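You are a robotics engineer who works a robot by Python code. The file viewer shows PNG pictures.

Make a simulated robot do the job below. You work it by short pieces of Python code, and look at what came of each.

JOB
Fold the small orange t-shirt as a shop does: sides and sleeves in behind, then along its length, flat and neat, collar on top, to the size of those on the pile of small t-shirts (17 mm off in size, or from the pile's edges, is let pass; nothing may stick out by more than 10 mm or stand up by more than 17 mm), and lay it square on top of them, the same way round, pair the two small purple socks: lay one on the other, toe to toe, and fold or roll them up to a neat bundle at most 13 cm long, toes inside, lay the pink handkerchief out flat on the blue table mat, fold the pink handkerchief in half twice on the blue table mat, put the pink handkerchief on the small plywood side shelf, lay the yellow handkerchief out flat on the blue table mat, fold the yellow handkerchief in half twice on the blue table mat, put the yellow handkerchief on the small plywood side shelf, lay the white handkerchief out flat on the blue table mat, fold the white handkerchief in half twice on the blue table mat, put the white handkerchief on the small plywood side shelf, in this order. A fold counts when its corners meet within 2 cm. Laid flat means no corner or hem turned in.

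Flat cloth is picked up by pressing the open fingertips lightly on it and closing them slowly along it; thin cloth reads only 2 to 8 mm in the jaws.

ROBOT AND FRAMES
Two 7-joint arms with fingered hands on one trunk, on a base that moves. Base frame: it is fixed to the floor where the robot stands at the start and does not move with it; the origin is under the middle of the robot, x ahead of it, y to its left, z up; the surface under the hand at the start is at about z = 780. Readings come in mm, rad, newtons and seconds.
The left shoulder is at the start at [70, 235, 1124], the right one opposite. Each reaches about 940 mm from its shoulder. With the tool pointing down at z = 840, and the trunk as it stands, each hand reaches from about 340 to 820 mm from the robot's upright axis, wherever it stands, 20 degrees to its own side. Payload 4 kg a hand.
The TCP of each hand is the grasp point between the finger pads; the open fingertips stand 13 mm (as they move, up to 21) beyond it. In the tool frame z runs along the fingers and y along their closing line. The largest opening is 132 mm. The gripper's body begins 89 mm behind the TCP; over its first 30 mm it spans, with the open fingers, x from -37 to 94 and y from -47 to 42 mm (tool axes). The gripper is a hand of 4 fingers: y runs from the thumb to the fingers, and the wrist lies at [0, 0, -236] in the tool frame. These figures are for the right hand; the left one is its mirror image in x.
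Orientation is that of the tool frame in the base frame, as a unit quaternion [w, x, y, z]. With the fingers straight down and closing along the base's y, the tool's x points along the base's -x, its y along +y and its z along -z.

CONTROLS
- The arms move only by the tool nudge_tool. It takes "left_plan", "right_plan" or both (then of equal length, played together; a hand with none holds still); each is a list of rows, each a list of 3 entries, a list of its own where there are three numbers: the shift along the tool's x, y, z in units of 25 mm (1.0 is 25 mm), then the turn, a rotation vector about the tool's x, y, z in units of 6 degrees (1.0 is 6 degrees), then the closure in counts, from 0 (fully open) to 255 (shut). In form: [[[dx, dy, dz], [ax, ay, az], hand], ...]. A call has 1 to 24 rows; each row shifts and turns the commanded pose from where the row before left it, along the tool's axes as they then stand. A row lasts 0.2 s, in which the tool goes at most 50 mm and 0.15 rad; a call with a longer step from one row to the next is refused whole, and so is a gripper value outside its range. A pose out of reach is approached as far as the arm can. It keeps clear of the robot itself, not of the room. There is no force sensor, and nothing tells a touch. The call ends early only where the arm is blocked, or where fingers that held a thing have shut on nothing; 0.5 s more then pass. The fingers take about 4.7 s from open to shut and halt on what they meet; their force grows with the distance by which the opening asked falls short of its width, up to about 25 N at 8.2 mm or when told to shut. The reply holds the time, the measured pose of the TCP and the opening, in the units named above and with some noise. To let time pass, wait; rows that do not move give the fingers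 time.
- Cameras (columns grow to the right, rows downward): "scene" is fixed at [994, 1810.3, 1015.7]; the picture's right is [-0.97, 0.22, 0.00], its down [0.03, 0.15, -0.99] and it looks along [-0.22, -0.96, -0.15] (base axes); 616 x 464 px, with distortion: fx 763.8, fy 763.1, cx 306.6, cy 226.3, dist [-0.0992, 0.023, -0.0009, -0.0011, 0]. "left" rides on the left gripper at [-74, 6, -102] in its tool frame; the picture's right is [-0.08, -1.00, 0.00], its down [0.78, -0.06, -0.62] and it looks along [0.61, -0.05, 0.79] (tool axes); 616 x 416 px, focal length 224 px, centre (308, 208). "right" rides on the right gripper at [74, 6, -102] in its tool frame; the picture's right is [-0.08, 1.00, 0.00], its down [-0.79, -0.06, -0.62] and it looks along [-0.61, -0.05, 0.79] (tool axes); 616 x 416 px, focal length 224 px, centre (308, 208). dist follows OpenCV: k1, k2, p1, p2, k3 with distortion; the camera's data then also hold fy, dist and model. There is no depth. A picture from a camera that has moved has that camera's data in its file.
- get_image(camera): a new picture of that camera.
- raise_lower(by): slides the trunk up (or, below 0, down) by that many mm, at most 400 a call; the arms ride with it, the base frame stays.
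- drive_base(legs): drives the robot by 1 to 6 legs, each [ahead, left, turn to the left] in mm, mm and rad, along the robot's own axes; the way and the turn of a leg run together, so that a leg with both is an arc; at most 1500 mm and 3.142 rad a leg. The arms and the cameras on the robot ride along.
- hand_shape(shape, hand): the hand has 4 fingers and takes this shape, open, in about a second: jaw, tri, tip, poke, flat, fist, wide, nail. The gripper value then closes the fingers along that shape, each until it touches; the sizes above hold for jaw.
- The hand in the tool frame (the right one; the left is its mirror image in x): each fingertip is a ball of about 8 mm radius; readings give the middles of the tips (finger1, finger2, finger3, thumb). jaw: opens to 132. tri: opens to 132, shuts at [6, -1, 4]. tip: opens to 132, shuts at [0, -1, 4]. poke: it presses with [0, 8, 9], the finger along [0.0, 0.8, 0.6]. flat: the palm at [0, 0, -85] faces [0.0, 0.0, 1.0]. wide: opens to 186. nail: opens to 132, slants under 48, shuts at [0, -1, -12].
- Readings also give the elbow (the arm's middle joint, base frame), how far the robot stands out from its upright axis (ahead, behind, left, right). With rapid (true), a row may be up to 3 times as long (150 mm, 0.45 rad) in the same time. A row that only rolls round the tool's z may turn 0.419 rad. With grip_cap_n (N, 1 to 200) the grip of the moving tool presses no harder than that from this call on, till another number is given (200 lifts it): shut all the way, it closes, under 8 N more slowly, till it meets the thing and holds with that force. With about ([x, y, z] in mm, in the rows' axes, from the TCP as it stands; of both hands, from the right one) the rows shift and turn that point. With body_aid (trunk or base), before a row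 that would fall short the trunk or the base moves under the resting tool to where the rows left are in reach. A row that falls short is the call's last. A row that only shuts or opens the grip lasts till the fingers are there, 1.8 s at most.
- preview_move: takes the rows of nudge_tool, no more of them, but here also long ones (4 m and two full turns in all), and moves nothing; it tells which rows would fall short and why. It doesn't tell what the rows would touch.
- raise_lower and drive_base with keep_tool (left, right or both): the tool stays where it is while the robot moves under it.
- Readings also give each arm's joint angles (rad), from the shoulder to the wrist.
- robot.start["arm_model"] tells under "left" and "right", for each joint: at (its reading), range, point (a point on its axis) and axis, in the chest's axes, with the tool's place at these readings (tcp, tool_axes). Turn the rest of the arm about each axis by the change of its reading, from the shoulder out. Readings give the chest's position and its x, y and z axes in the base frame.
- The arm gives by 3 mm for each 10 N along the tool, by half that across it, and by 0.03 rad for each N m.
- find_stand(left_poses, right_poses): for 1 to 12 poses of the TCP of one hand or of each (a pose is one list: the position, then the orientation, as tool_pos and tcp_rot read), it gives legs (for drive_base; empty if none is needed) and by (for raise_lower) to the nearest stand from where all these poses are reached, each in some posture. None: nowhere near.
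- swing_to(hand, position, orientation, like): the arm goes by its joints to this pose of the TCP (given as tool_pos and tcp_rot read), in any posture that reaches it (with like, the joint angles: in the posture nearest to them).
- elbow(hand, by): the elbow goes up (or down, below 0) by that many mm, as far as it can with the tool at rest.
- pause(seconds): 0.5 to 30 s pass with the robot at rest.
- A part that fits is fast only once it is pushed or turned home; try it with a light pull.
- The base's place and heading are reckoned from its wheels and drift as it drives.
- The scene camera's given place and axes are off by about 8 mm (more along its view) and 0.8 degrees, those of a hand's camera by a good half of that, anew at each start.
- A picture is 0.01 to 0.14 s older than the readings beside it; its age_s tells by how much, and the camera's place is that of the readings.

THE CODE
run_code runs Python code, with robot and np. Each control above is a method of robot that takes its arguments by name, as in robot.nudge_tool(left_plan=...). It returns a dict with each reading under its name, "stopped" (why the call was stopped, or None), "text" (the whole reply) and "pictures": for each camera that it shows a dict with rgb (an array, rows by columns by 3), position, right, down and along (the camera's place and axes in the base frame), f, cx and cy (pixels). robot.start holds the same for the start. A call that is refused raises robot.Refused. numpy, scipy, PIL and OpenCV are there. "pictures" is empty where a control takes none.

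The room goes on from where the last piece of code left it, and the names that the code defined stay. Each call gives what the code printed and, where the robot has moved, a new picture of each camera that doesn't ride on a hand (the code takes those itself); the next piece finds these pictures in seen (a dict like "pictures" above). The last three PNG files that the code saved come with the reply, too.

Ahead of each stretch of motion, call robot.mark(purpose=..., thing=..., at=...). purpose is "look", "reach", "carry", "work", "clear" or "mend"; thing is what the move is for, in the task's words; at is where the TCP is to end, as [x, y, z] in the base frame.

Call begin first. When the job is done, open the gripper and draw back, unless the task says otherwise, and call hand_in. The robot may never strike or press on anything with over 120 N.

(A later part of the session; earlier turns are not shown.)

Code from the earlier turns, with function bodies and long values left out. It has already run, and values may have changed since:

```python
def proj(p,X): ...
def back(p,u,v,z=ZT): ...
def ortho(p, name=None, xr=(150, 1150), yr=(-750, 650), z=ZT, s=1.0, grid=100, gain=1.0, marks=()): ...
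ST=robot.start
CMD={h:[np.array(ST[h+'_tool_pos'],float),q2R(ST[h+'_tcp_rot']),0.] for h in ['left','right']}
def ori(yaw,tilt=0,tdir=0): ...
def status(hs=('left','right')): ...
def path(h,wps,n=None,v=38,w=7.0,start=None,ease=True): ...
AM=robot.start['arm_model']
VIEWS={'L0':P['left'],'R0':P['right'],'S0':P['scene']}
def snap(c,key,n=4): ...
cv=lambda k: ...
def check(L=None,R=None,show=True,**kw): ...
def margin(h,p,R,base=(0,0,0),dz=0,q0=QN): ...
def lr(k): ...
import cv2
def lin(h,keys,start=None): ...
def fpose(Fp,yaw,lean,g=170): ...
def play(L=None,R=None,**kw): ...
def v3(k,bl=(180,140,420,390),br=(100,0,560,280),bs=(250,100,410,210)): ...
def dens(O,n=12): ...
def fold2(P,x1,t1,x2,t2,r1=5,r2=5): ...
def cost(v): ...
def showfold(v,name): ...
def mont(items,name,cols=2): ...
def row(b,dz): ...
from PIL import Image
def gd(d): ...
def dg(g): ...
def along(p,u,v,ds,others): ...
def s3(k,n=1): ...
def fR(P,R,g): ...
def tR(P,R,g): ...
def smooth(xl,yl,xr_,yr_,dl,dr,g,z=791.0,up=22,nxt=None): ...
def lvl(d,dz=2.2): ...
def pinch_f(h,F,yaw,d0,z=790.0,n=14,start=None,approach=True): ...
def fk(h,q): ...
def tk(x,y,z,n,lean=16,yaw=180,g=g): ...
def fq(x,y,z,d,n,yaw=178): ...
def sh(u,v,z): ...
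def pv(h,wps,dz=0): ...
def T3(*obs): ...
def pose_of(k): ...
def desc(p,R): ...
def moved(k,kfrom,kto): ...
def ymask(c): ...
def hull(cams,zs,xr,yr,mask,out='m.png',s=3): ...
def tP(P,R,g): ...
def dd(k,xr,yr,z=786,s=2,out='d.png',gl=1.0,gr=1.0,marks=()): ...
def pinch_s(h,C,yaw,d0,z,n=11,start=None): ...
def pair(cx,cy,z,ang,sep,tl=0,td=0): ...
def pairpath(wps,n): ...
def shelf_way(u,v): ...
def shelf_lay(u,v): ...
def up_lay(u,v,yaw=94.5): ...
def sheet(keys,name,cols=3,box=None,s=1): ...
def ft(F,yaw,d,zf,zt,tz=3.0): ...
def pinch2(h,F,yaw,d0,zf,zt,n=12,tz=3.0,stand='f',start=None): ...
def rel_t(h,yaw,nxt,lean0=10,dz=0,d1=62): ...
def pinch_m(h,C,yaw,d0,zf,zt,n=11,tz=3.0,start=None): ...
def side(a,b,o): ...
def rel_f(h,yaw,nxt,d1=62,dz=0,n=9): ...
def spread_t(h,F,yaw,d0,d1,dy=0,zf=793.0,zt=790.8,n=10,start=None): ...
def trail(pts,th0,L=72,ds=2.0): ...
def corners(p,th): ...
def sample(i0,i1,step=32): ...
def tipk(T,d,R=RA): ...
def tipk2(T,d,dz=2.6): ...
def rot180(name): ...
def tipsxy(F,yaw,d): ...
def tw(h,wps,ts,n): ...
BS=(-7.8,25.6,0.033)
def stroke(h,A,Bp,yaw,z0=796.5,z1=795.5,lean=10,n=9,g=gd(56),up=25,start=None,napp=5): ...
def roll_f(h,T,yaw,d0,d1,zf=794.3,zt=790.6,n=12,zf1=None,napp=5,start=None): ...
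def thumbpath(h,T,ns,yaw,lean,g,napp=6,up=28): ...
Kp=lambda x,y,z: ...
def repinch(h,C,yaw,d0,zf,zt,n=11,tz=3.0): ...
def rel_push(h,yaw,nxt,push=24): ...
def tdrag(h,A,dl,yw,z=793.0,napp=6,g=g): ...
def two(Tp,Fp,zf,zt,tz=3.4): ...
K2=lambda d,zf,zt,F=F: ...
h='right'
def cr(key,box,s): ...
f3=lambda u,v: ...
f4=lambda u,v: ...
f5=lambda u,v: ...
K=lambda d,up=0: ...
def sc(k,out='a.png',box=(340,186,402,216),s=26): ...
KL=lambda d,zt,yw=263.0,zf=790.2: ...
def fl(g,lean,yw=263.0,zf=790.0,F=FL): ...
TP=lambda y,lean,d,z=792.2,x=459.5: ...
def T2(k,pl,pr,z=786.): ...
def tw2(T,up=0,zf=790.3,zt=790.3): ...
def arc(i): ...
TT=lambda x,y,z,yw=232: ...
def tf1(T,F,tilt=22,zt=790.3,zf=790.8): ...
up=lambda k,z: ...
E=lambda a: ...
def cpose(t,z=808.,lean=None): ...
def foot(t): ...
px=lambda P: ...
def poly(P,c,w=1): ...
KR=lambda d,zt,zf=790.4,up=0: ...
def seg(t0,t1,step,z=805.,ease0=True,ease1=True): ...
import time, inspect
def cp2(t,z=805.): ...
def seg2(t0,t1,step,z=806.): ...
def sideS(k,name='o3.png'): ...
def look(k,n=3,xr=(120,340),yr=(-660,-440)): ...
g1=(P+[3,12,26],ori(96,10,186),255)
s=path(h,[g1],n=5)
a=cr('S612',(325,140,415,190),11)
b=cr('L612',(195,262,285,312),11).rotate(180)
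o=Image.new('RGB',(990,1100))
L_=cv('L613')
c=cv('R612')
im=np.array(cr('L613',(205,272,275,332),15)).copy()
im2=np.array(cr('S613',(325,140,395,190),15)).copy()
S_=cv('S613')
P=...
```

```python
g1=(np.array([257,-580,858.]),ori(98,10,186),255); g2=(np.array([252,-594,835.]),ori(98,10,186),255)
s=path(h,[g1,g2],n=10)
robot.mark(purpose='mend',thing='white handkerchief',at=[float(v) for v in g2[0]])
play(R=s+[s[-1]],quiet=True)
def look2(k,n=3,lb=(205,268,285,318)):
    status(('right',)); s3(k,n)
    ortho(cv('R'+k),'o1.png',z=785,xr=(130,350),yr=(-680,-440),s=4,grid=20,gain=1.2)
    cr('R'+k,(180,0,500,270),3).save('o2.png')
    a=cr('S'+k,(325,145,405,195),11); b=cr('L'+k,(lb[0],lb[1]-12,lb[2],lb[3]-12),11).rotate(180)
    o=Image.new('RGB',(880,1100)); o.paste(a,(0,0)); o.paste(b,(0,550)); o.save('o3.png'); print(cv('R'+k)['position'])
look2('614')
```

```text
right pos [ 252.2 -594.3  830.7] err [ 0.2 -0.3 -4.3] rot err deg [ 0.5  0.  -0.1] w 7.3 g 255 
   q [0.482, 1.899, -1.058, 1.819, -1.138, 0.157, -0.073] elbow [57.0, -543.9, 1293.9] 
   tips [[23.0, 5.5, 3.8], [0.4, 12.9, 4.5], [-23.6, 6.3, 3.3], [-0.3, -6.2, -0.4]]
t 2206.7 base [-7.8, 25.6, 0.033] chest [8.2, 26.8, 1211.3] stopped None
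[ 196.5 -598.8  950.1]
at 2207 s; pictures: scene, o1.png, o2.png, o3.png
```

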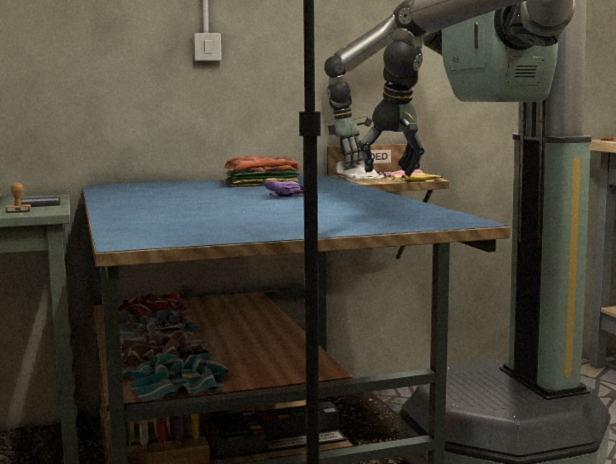

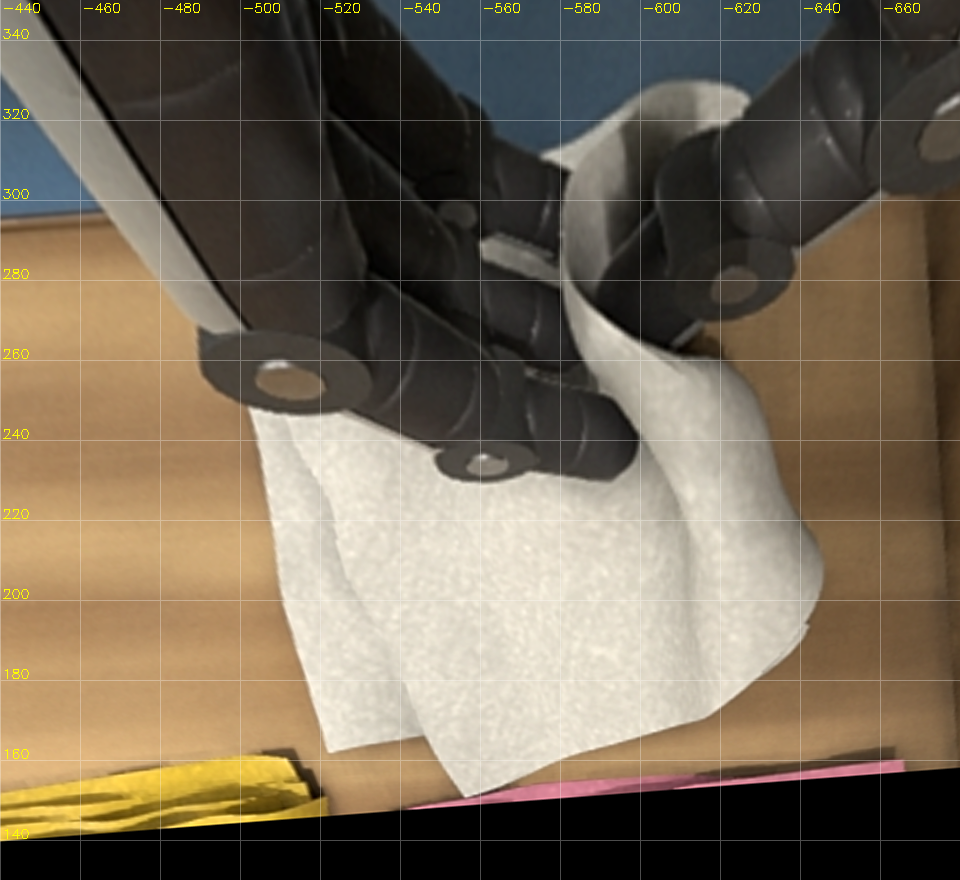

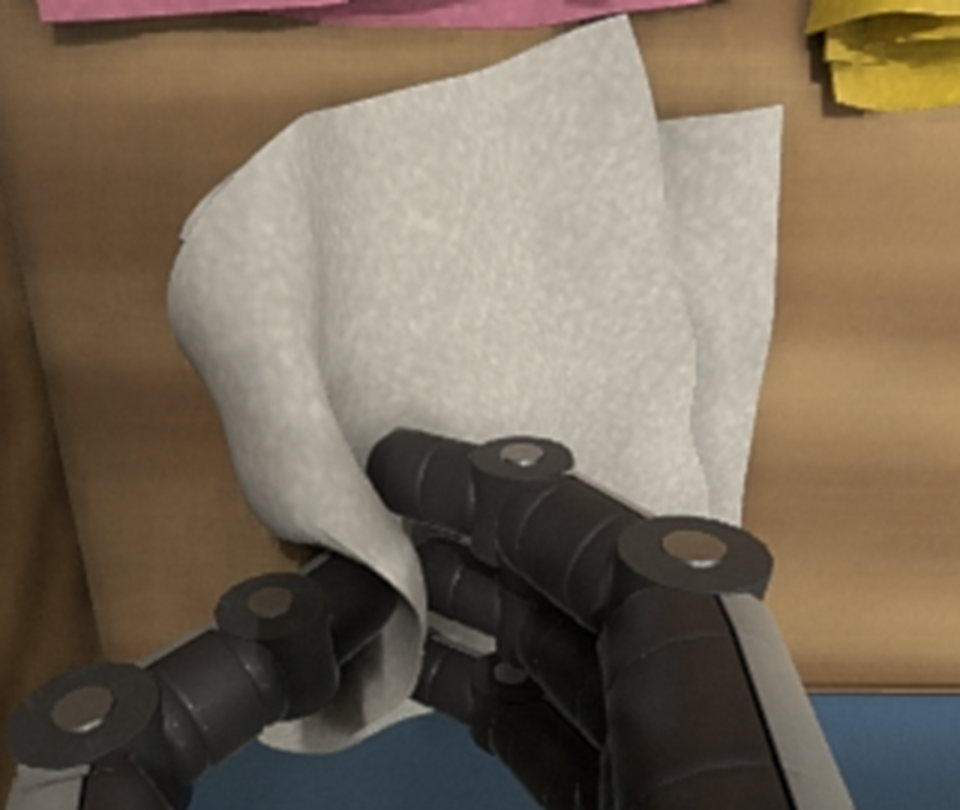

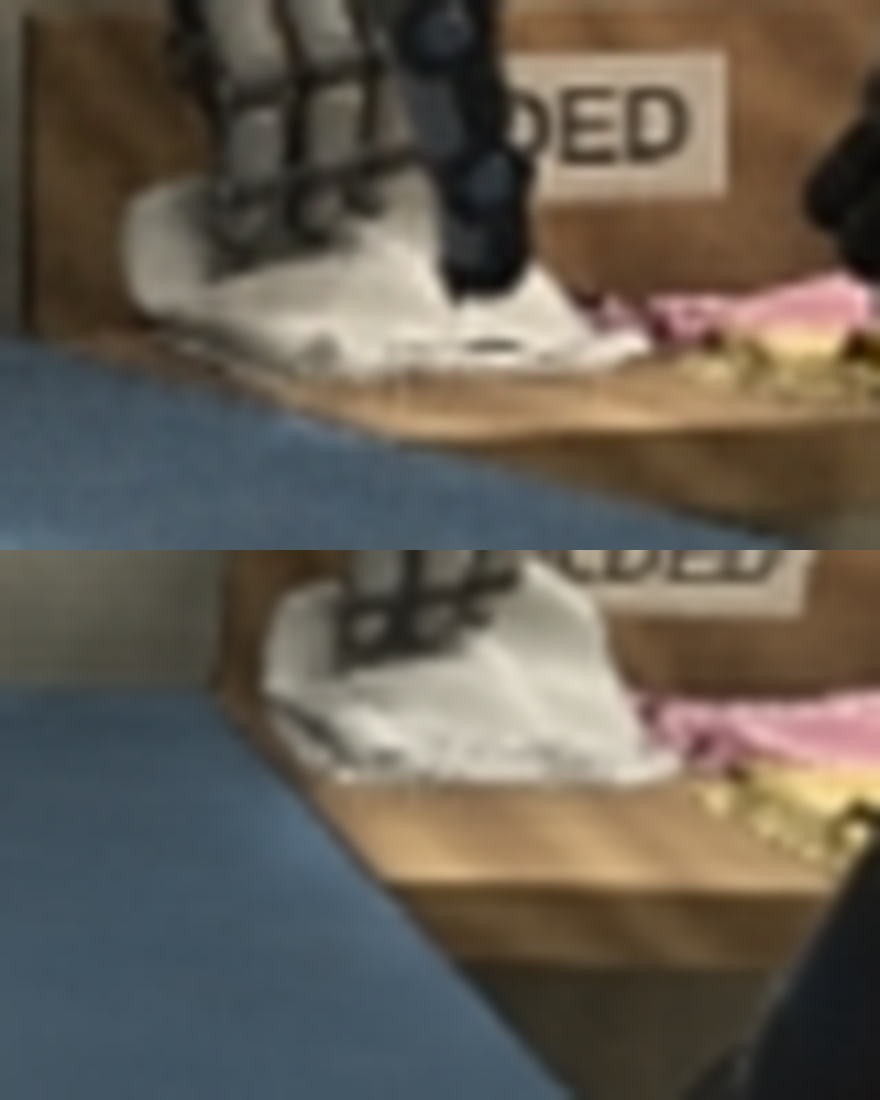

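```python
g1=(np.array([253,-604,822.]),ori(99,6,186),255)
s=path(h,[g1],n=4)
robot.mark(purpose='mend',thing='white handkerchief',at=[float(v) for v in g1[0]])
play(R=s,quiet=True)
look2('615')
```

```text
right pos [ 252.9 -604.   818. ] err [-0.1  0.  -4. ] rot err deg [ 0.5 -0.  -0.3] w 7.3 g 255 
   q [0.494, 1.929, -1.148, 1.813, -0.99, 0.168, -0.112] elbow [49.1, -542.0, 1300.0] 
   tips [[23.0, 5.5, 3.8], [0.4, 12.9, 4.5], [-23.6, 6.3, 3.3], [-0.3, -6.2, -0.4]]
t 2207.8 base [-7.8, 25.6, 0.033] chest [8.0, 26.6, 1211.3] stopped None
[ 188.9 -610.5  933.2]
at 2208 s; pictures: scene, o1.png, o2.png, o3.png
```

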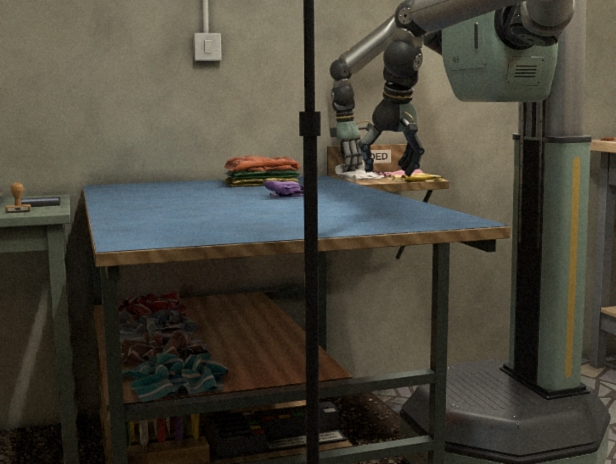

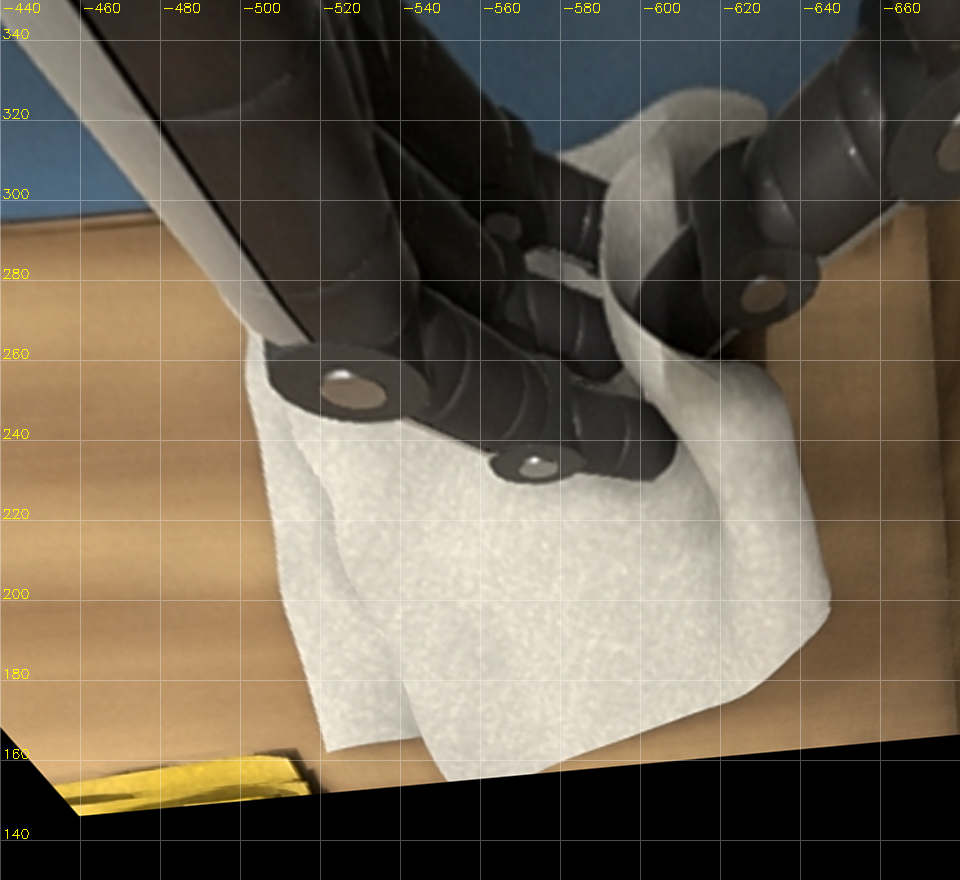

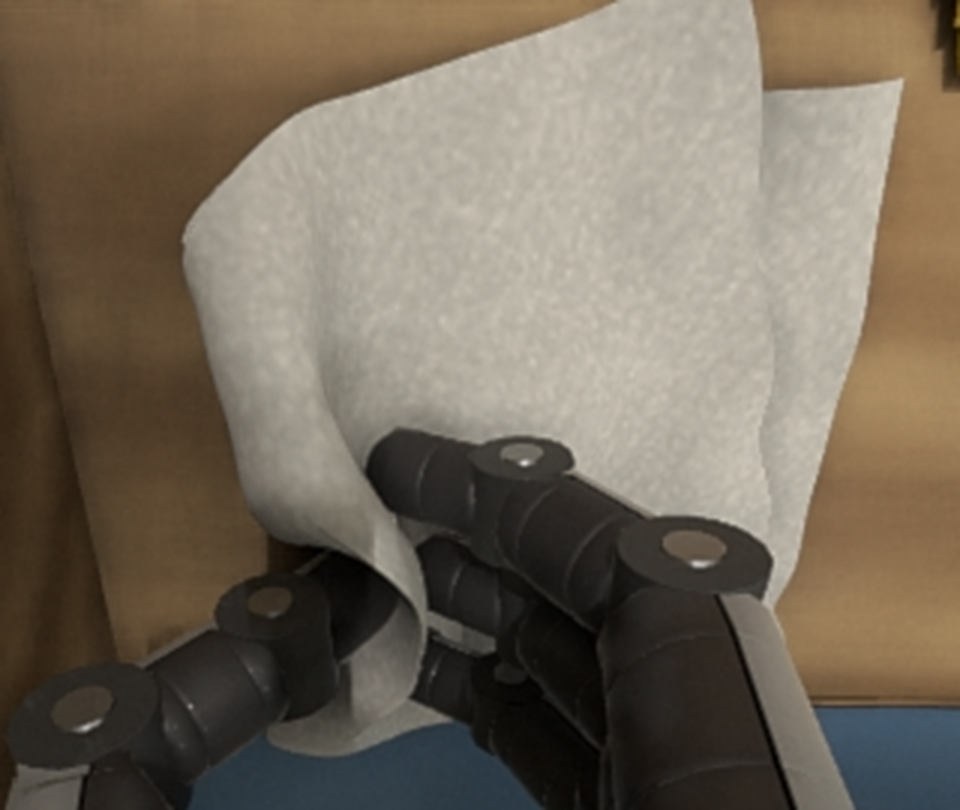

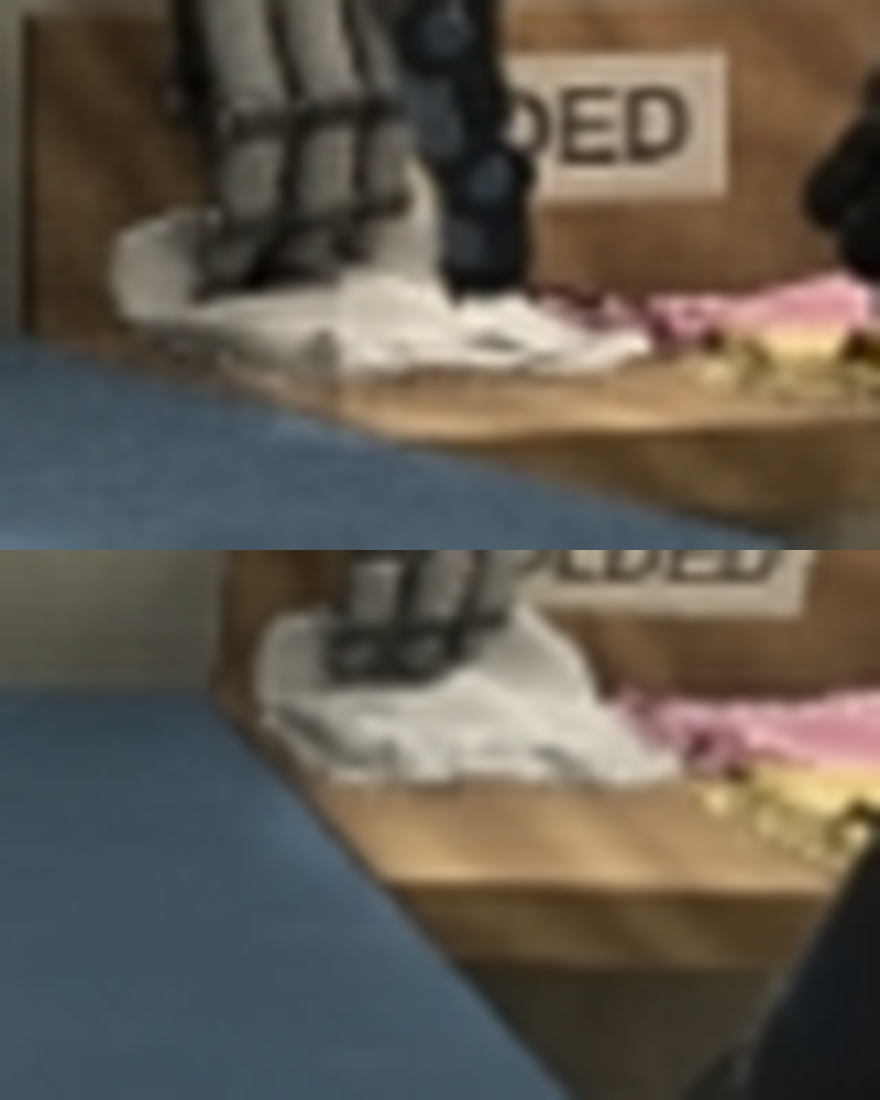

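```python
g0=(np.array([255,-596,812.]),ori(95,3,186),255); g1=(np.array([257,-586,805.]),ori(91,0,186),255)
s=path(h,[g0,g1],n=7)
robot.mark(purpose='mend',thing='white handkerchief',at=[float(v) for v in g1[0]])
play(R=s,quiet=True)
look2('616')
```

```text
right pos [ 257.1 -586.   802. ] err [ 0.1  0.  -3. ] rot err deg [ 0.3 -0.1  0. ] w 6.6 g 255 
   q [0.539, 1.967, -1.278, 1.899, -0.798, 0.124, 0.056] elbow [36.0, -539.1, 1306.0] 
   tips [[23.0, 5.5, 3.8], [0.2, 11.7, 4.5], [-23.6, 6.3, 3.3], [-0.3, -6.2, -0.4]]
t 2209.6 base [-7.8, 25.6, 0.033] chest [8.0, 26.8, 1211.3] stopped None
[ 181.  -583.4  909.9]
at 2210 s; pictures: scene, o1.png, o2.png, o3.png
```

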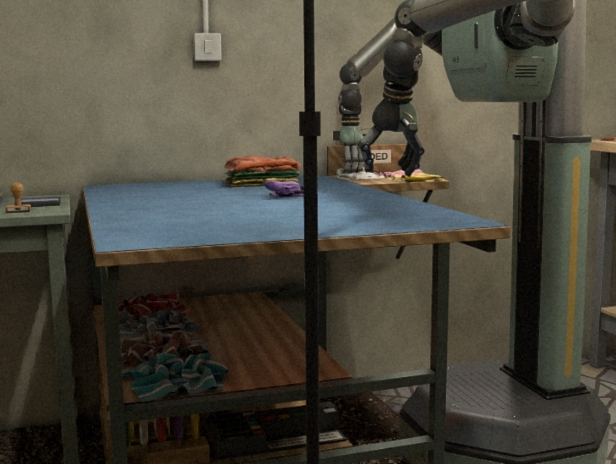

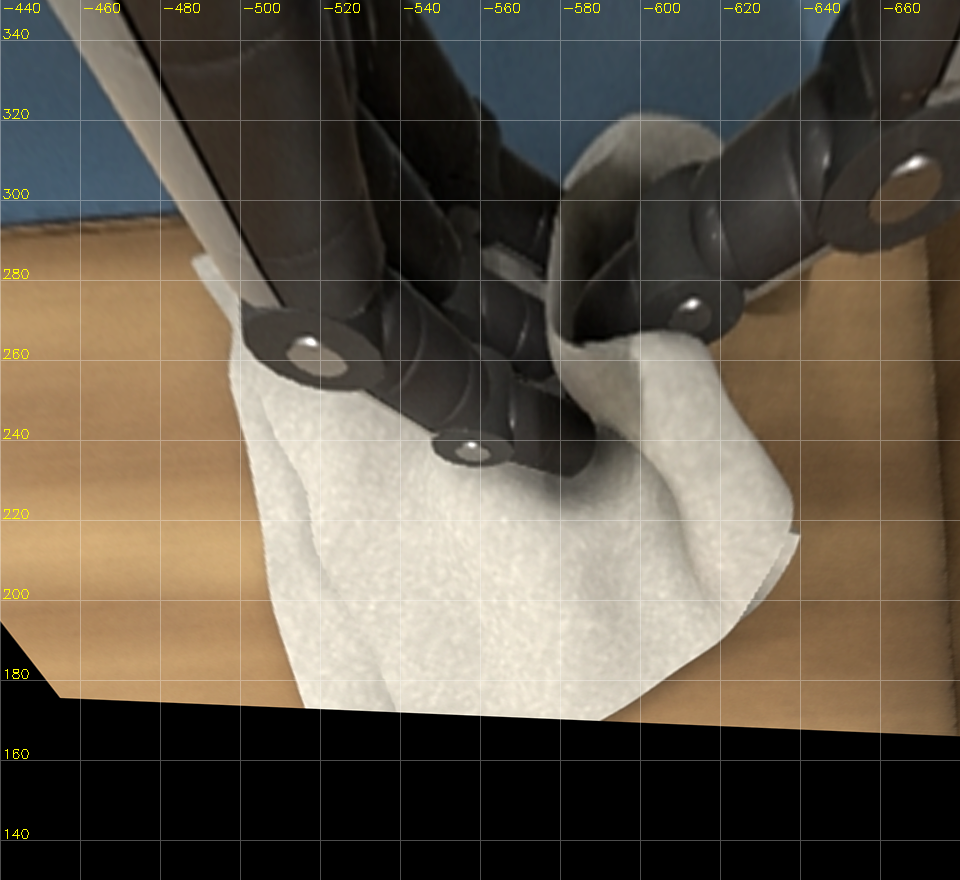

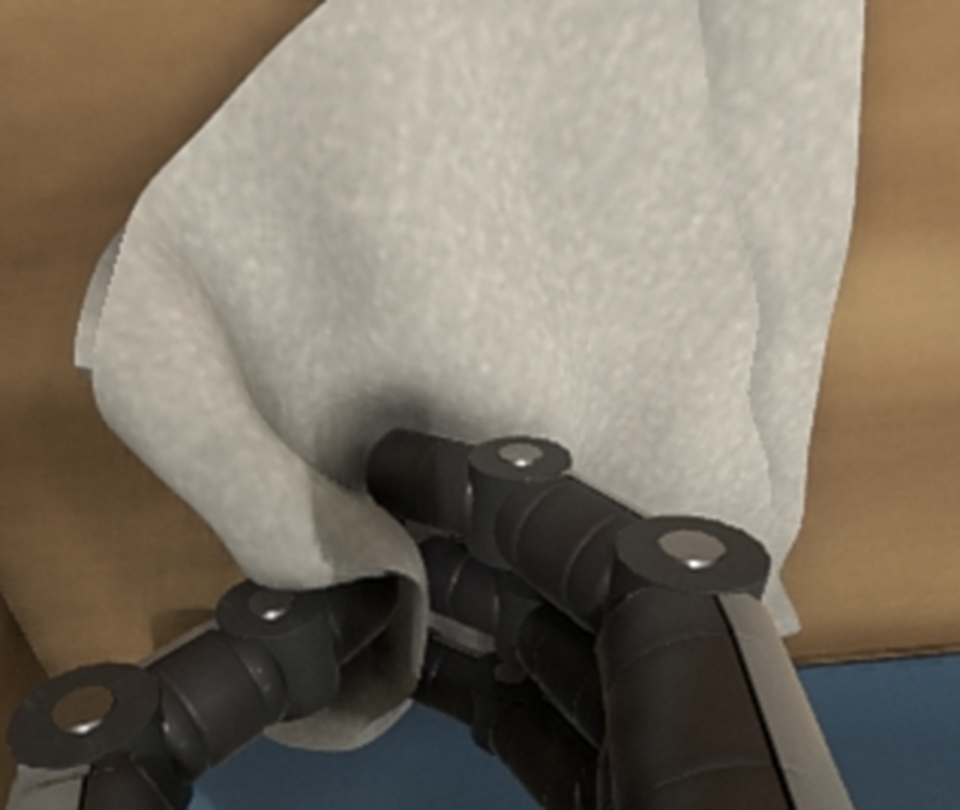

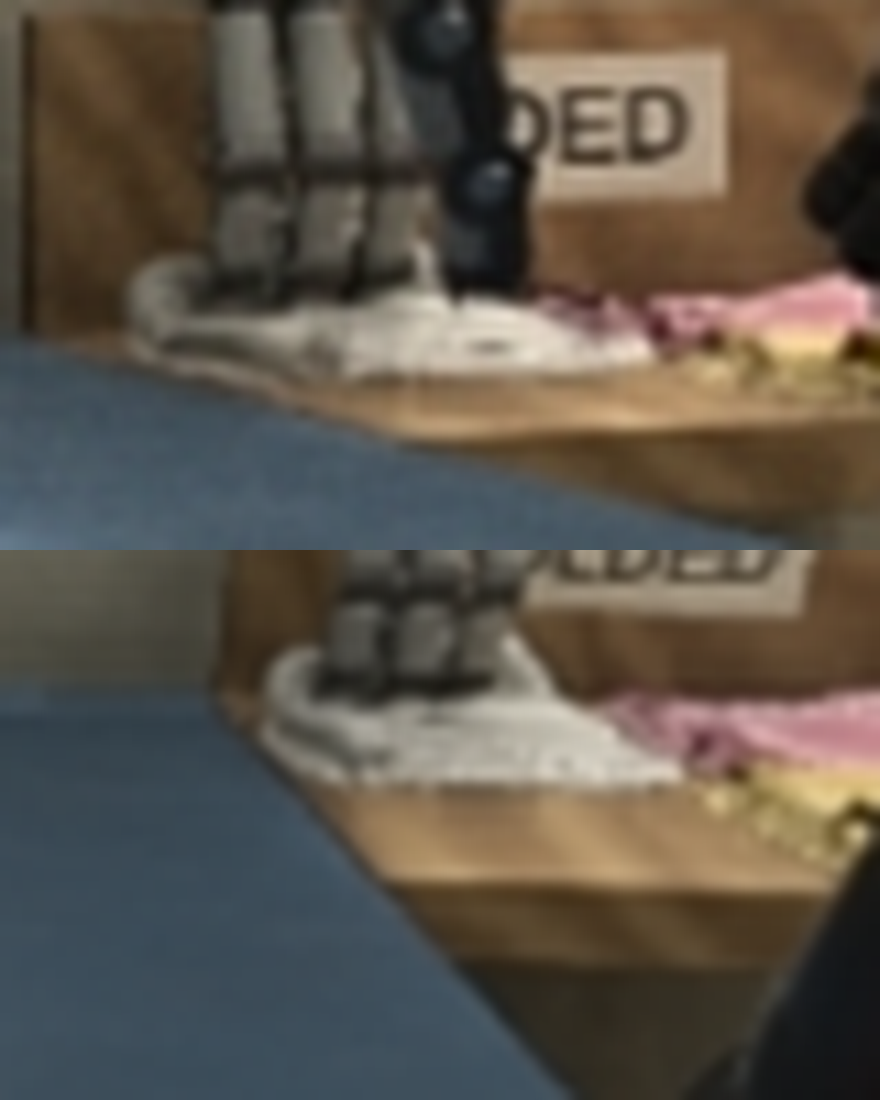

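```python
P,R,_=CMD[h]; F=P+R.apply([0,8.3,5.0])+[0,0,-1]; yw=91
keys=[fpose(F,yw,-2,gd(30))+(3,),fpose(F,yw,-3,gd(50))+(4,),fpose(F+[0,0,3],yw,-3,gd(57))+(2,)]
s=lin(h,keys)
s+=path(h,[(keys[-1][0]+[0,2,30],ori(yw,-3,yw),gd(57)),(np.array([238,-580,872]),ori(88,-1,88),gd(66))],n=6,start=keys[-1][:3])
print(keys[-1][0], min(min((a[0]+a[1].apply(q))[1] for q in [(0,-56,-50)]) for a in s))
robot.mark(purpose='clear',thing='white handkerchief',at=[float(v) for v in s[-1][0]])
play(R=s,quiet=True)
look2('617')
```

```text
[ 257.3 -605.7  805.5] -664.2517126754709
right pos [ 237.9 -579.9  868.2] err [-0.1  0.1 -3.8] rot err deg [ 0.1 -0.5  0.1] w 47.2 g 162.27272727272728 
   q [0.592, 2.145, -1.23, 2.039, -0.866, 0.173, 0.126] elbow [0.3, -516.0, 1352.1] 
   tips [[23.2, 31.6, 5.2], [0.1, 31.4, 4.9], [-22.7, 31.8, 4.8], [0.8, -33.5, 4.3]]
t 2212.9 base [-7.8, 25.6, 0.033] chest [7.7, 27.1, 1211.3] stopped None
[ 161.4 -571.1  975.8]
at 2213 s; pictures: scene, o1.png, o2.png, o3.png
```

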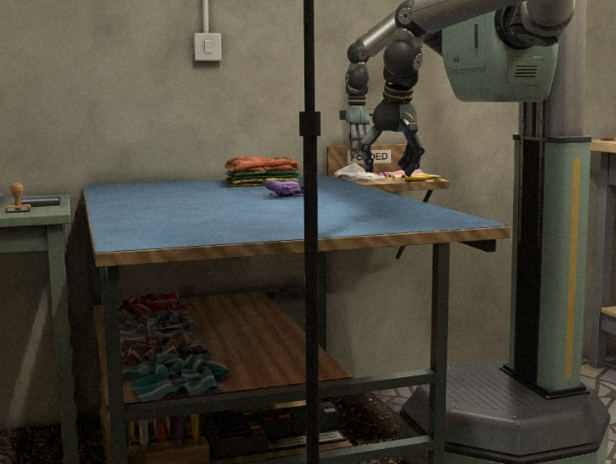

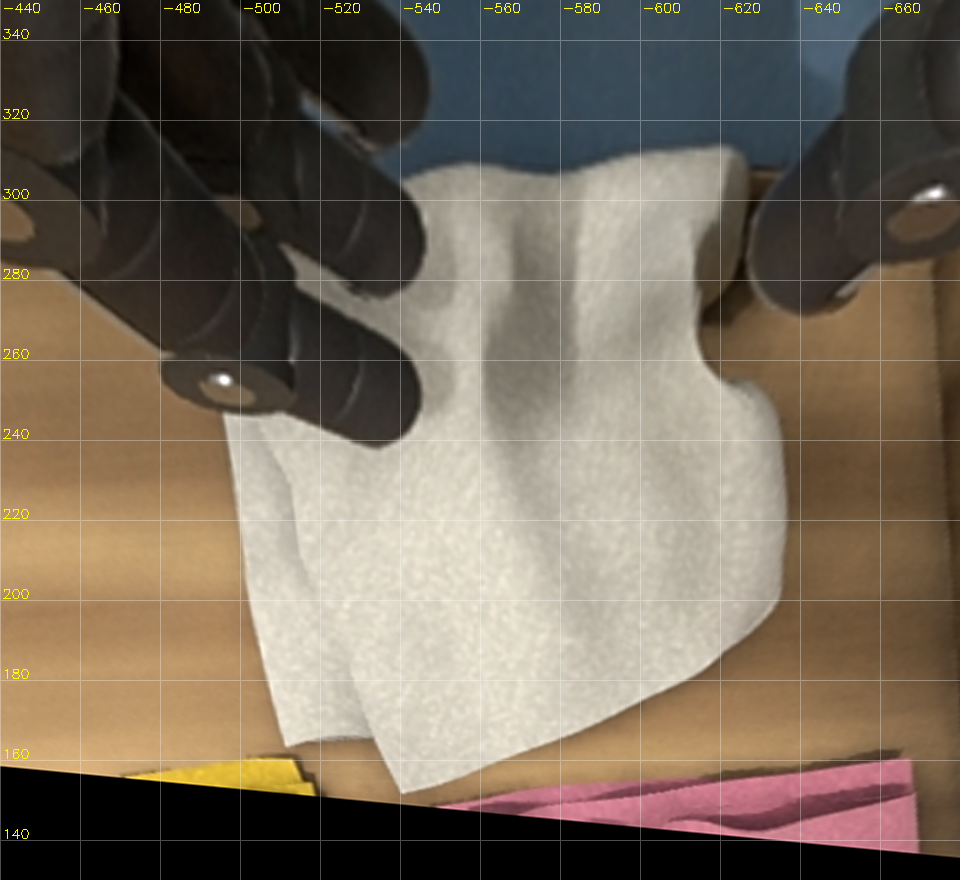

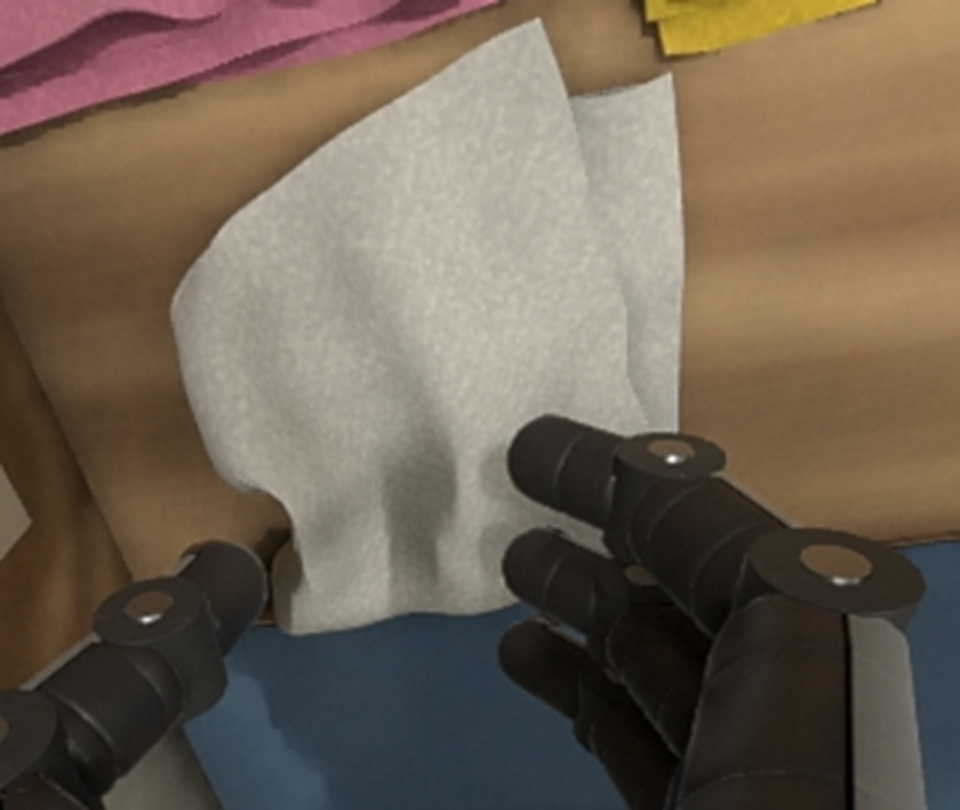

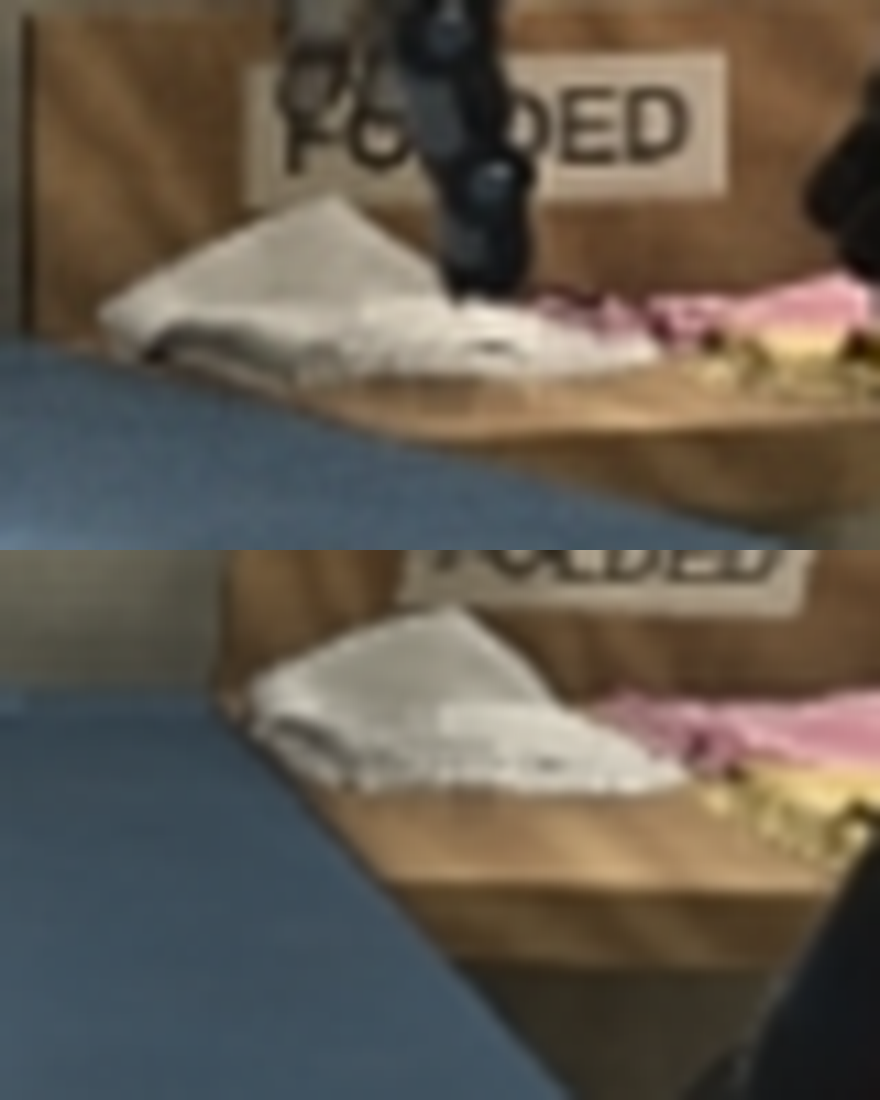

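```python
snap('right','R618',12)
im=np.array(cr('R618',(220,0,420,220),5)).astype(float); im=np.clip((im-60)*1.8,0,255).astype(np.uint8); Image.fromarray(im).save('o1.png')
ks=[k for k in VIEWS if k.startswith('R59')]; print(ks)
o=Image.new('RGB',(1232,832))
for i,k in enumerate(ks[-7:-3]): o.paste(cr(k,(0,0,616,416),1),((i%2)*616,(i//2)*416))
o.save('o2.png'); print(ks[-7:-3])
```

```text
['R59', 'R590', 'R591', 'R592', 'R593', 'R594', 'R595', 'R596', 'R597', 'R598', 'R599']
['R593', 'R594', 'R595', 'R596']
at 2213 s; pictures: o1.png, o2.png
```

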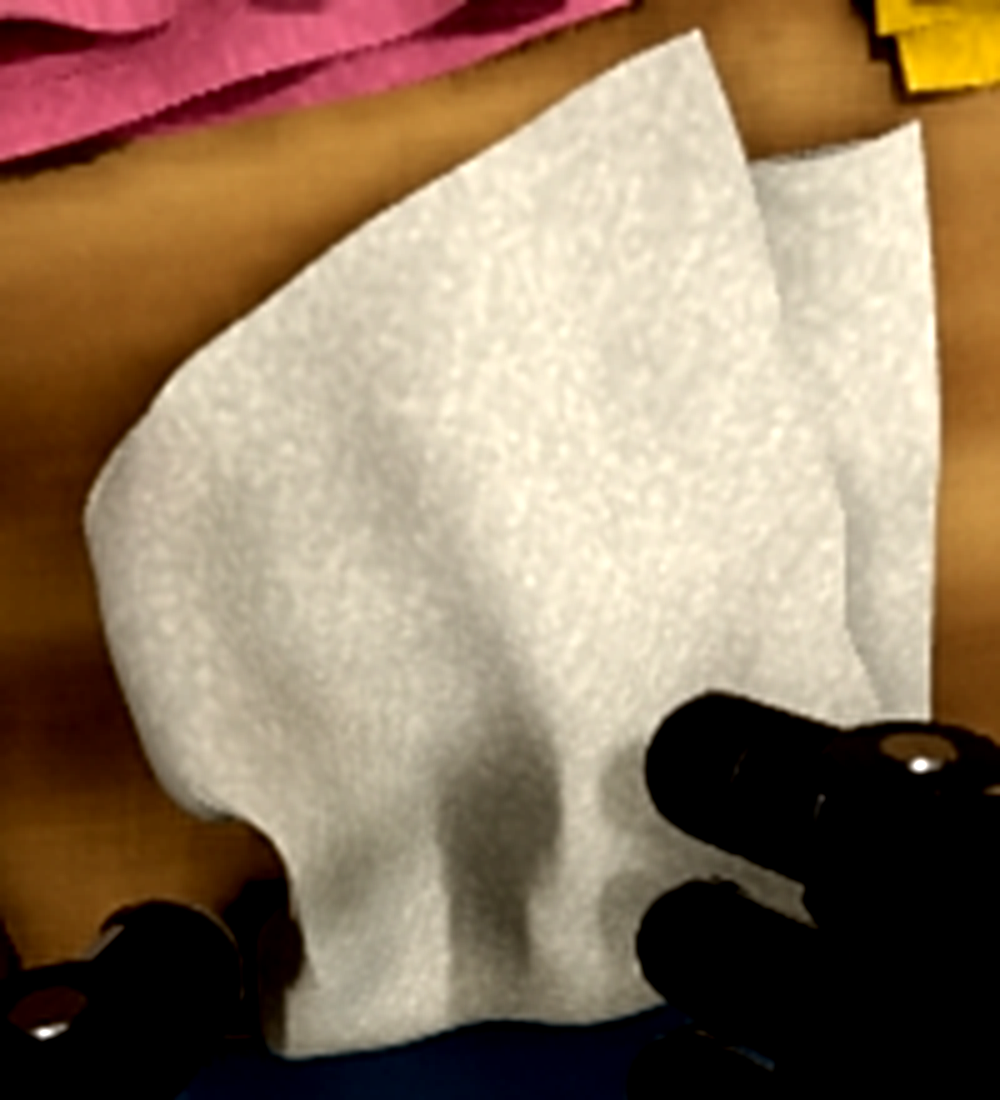

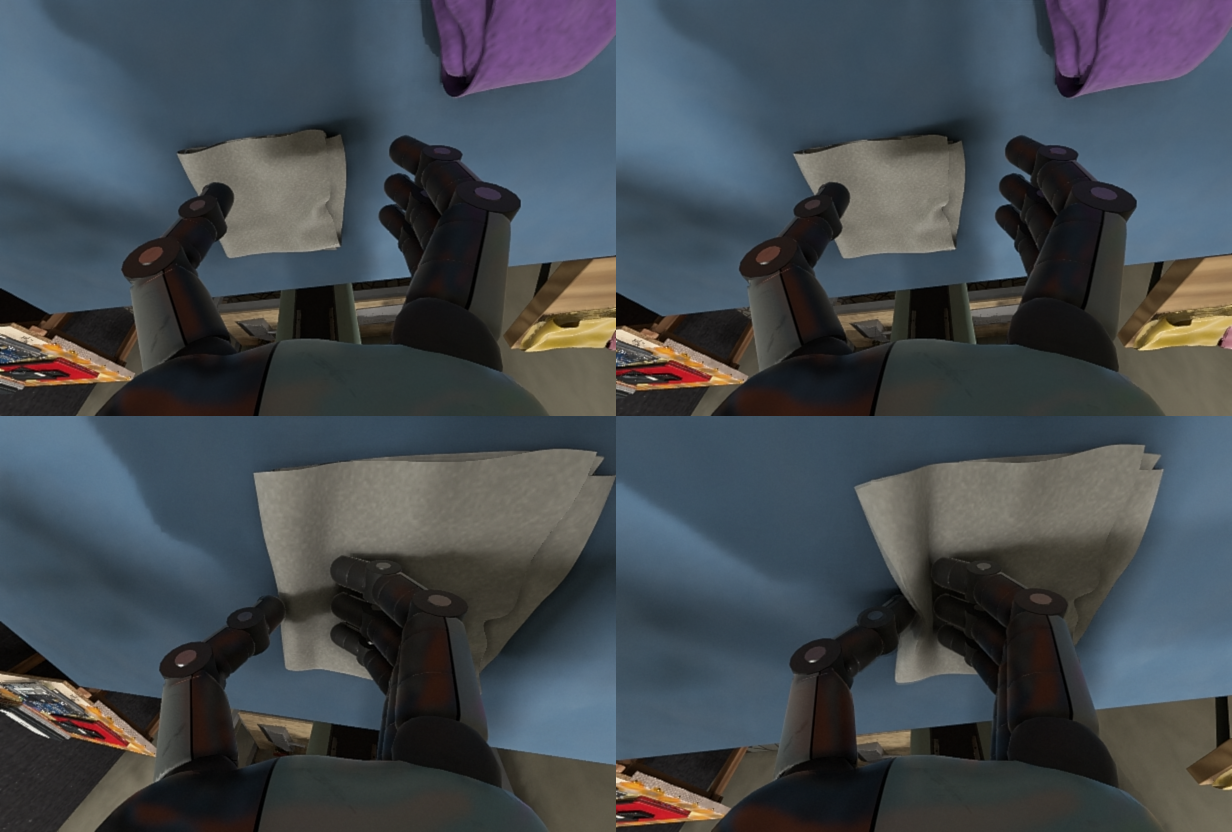

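```python
print(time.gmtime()[3:5])
k0=tf1((187,-598),(292,-609),24,zt=840,zf=840)
s=path(h,[(np.array([238,-585,880]),ori(40,8,270),gd(90)),k0])
pts=[(-40,-70,-55),(-40,70,-55),(-40,-47,-100),(-40,45,-100),(0,-72,-50),(-31,60,5)]
print([round(min((a[0]+a[1].apply(q))[1] for q in pts)) for a in s])
print(np.degrees(np.arctan2(*k0[1].apply([0,1,0])[1::-1])), check(R=s), margin(h,k0[0],k0[1],base=BS,q0=ST['right_joint angles']), AM[h]['range'])
```

```text
(12, 55)
[-652, -654, -656, -657, -657, -657, -655, -653, -650, -646, -641, -637, -632, -626, -631, -640, -649, -655, -658]
every row is in reach
-17.211252589477215 True (np.float64(0.34999999999999987), array([ 0.7,  2. , -1.3,  2.2, -1.1, -0.4,  2.2]), array([  21.9, -542.1, 1299.3])) [[-1.15192, 2.96706], [-0.40143, 2.56563], [-2.56563, 2.56563], [0.03491, 2.51327], [-1.46608, 1.46608], [-2.00713, 2.00713], [-3.00197, 3.00197]]
at 2213 s; pictures: scene
```

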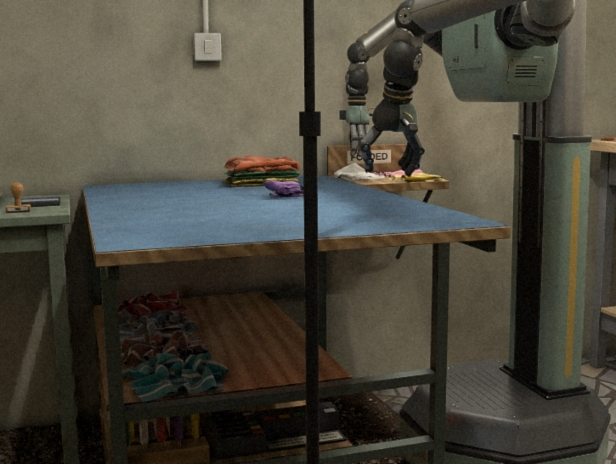

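```python
s=path(h,[(np.array([238,-578,878]),ori(40,8,270),gd(84)),k0])
robot.mark(purpose='mend',thing='white handkerchief',at=[float(v) for v in k0[0]])
play(R=s,quiet=True)
look('619',4,xr=(130,350),yr=(-680,-460))
```

```text
right pos [ 236.2 -611.1  844.4] err [-0.5  0.8 -4.1] rot err deg [ 0.3 -0.1 -0. ] w 82.2 g 90.73882094576848 
   q [0.672, 2.009, -1.288, 2.154, -1.037, -0.4, 2.152] elbow [15.1, -536.0, 1309.9] 
   tips [[23.4, 50.1, 5.5], [0.0, 49.7, 5.6], [-22.9, 49.9, 4.9], [-0.2, -51.6, 3.9]]
t 2217.2 base [-7.8, 25.6, 0.033] chest [8.0, 26.9, 1212.0] stopped None
[[ 290.9 -607.8  835.3]
 [ 283.3 -628.   844.3]
 [ 276.3 -647.7  853.9]
 [ 187.  -597.6  835.7]]
cam [ 265.5 -503.9  914.4]
at 2217 s; pictures: scene, o1.png, o2.png, o3.png
```

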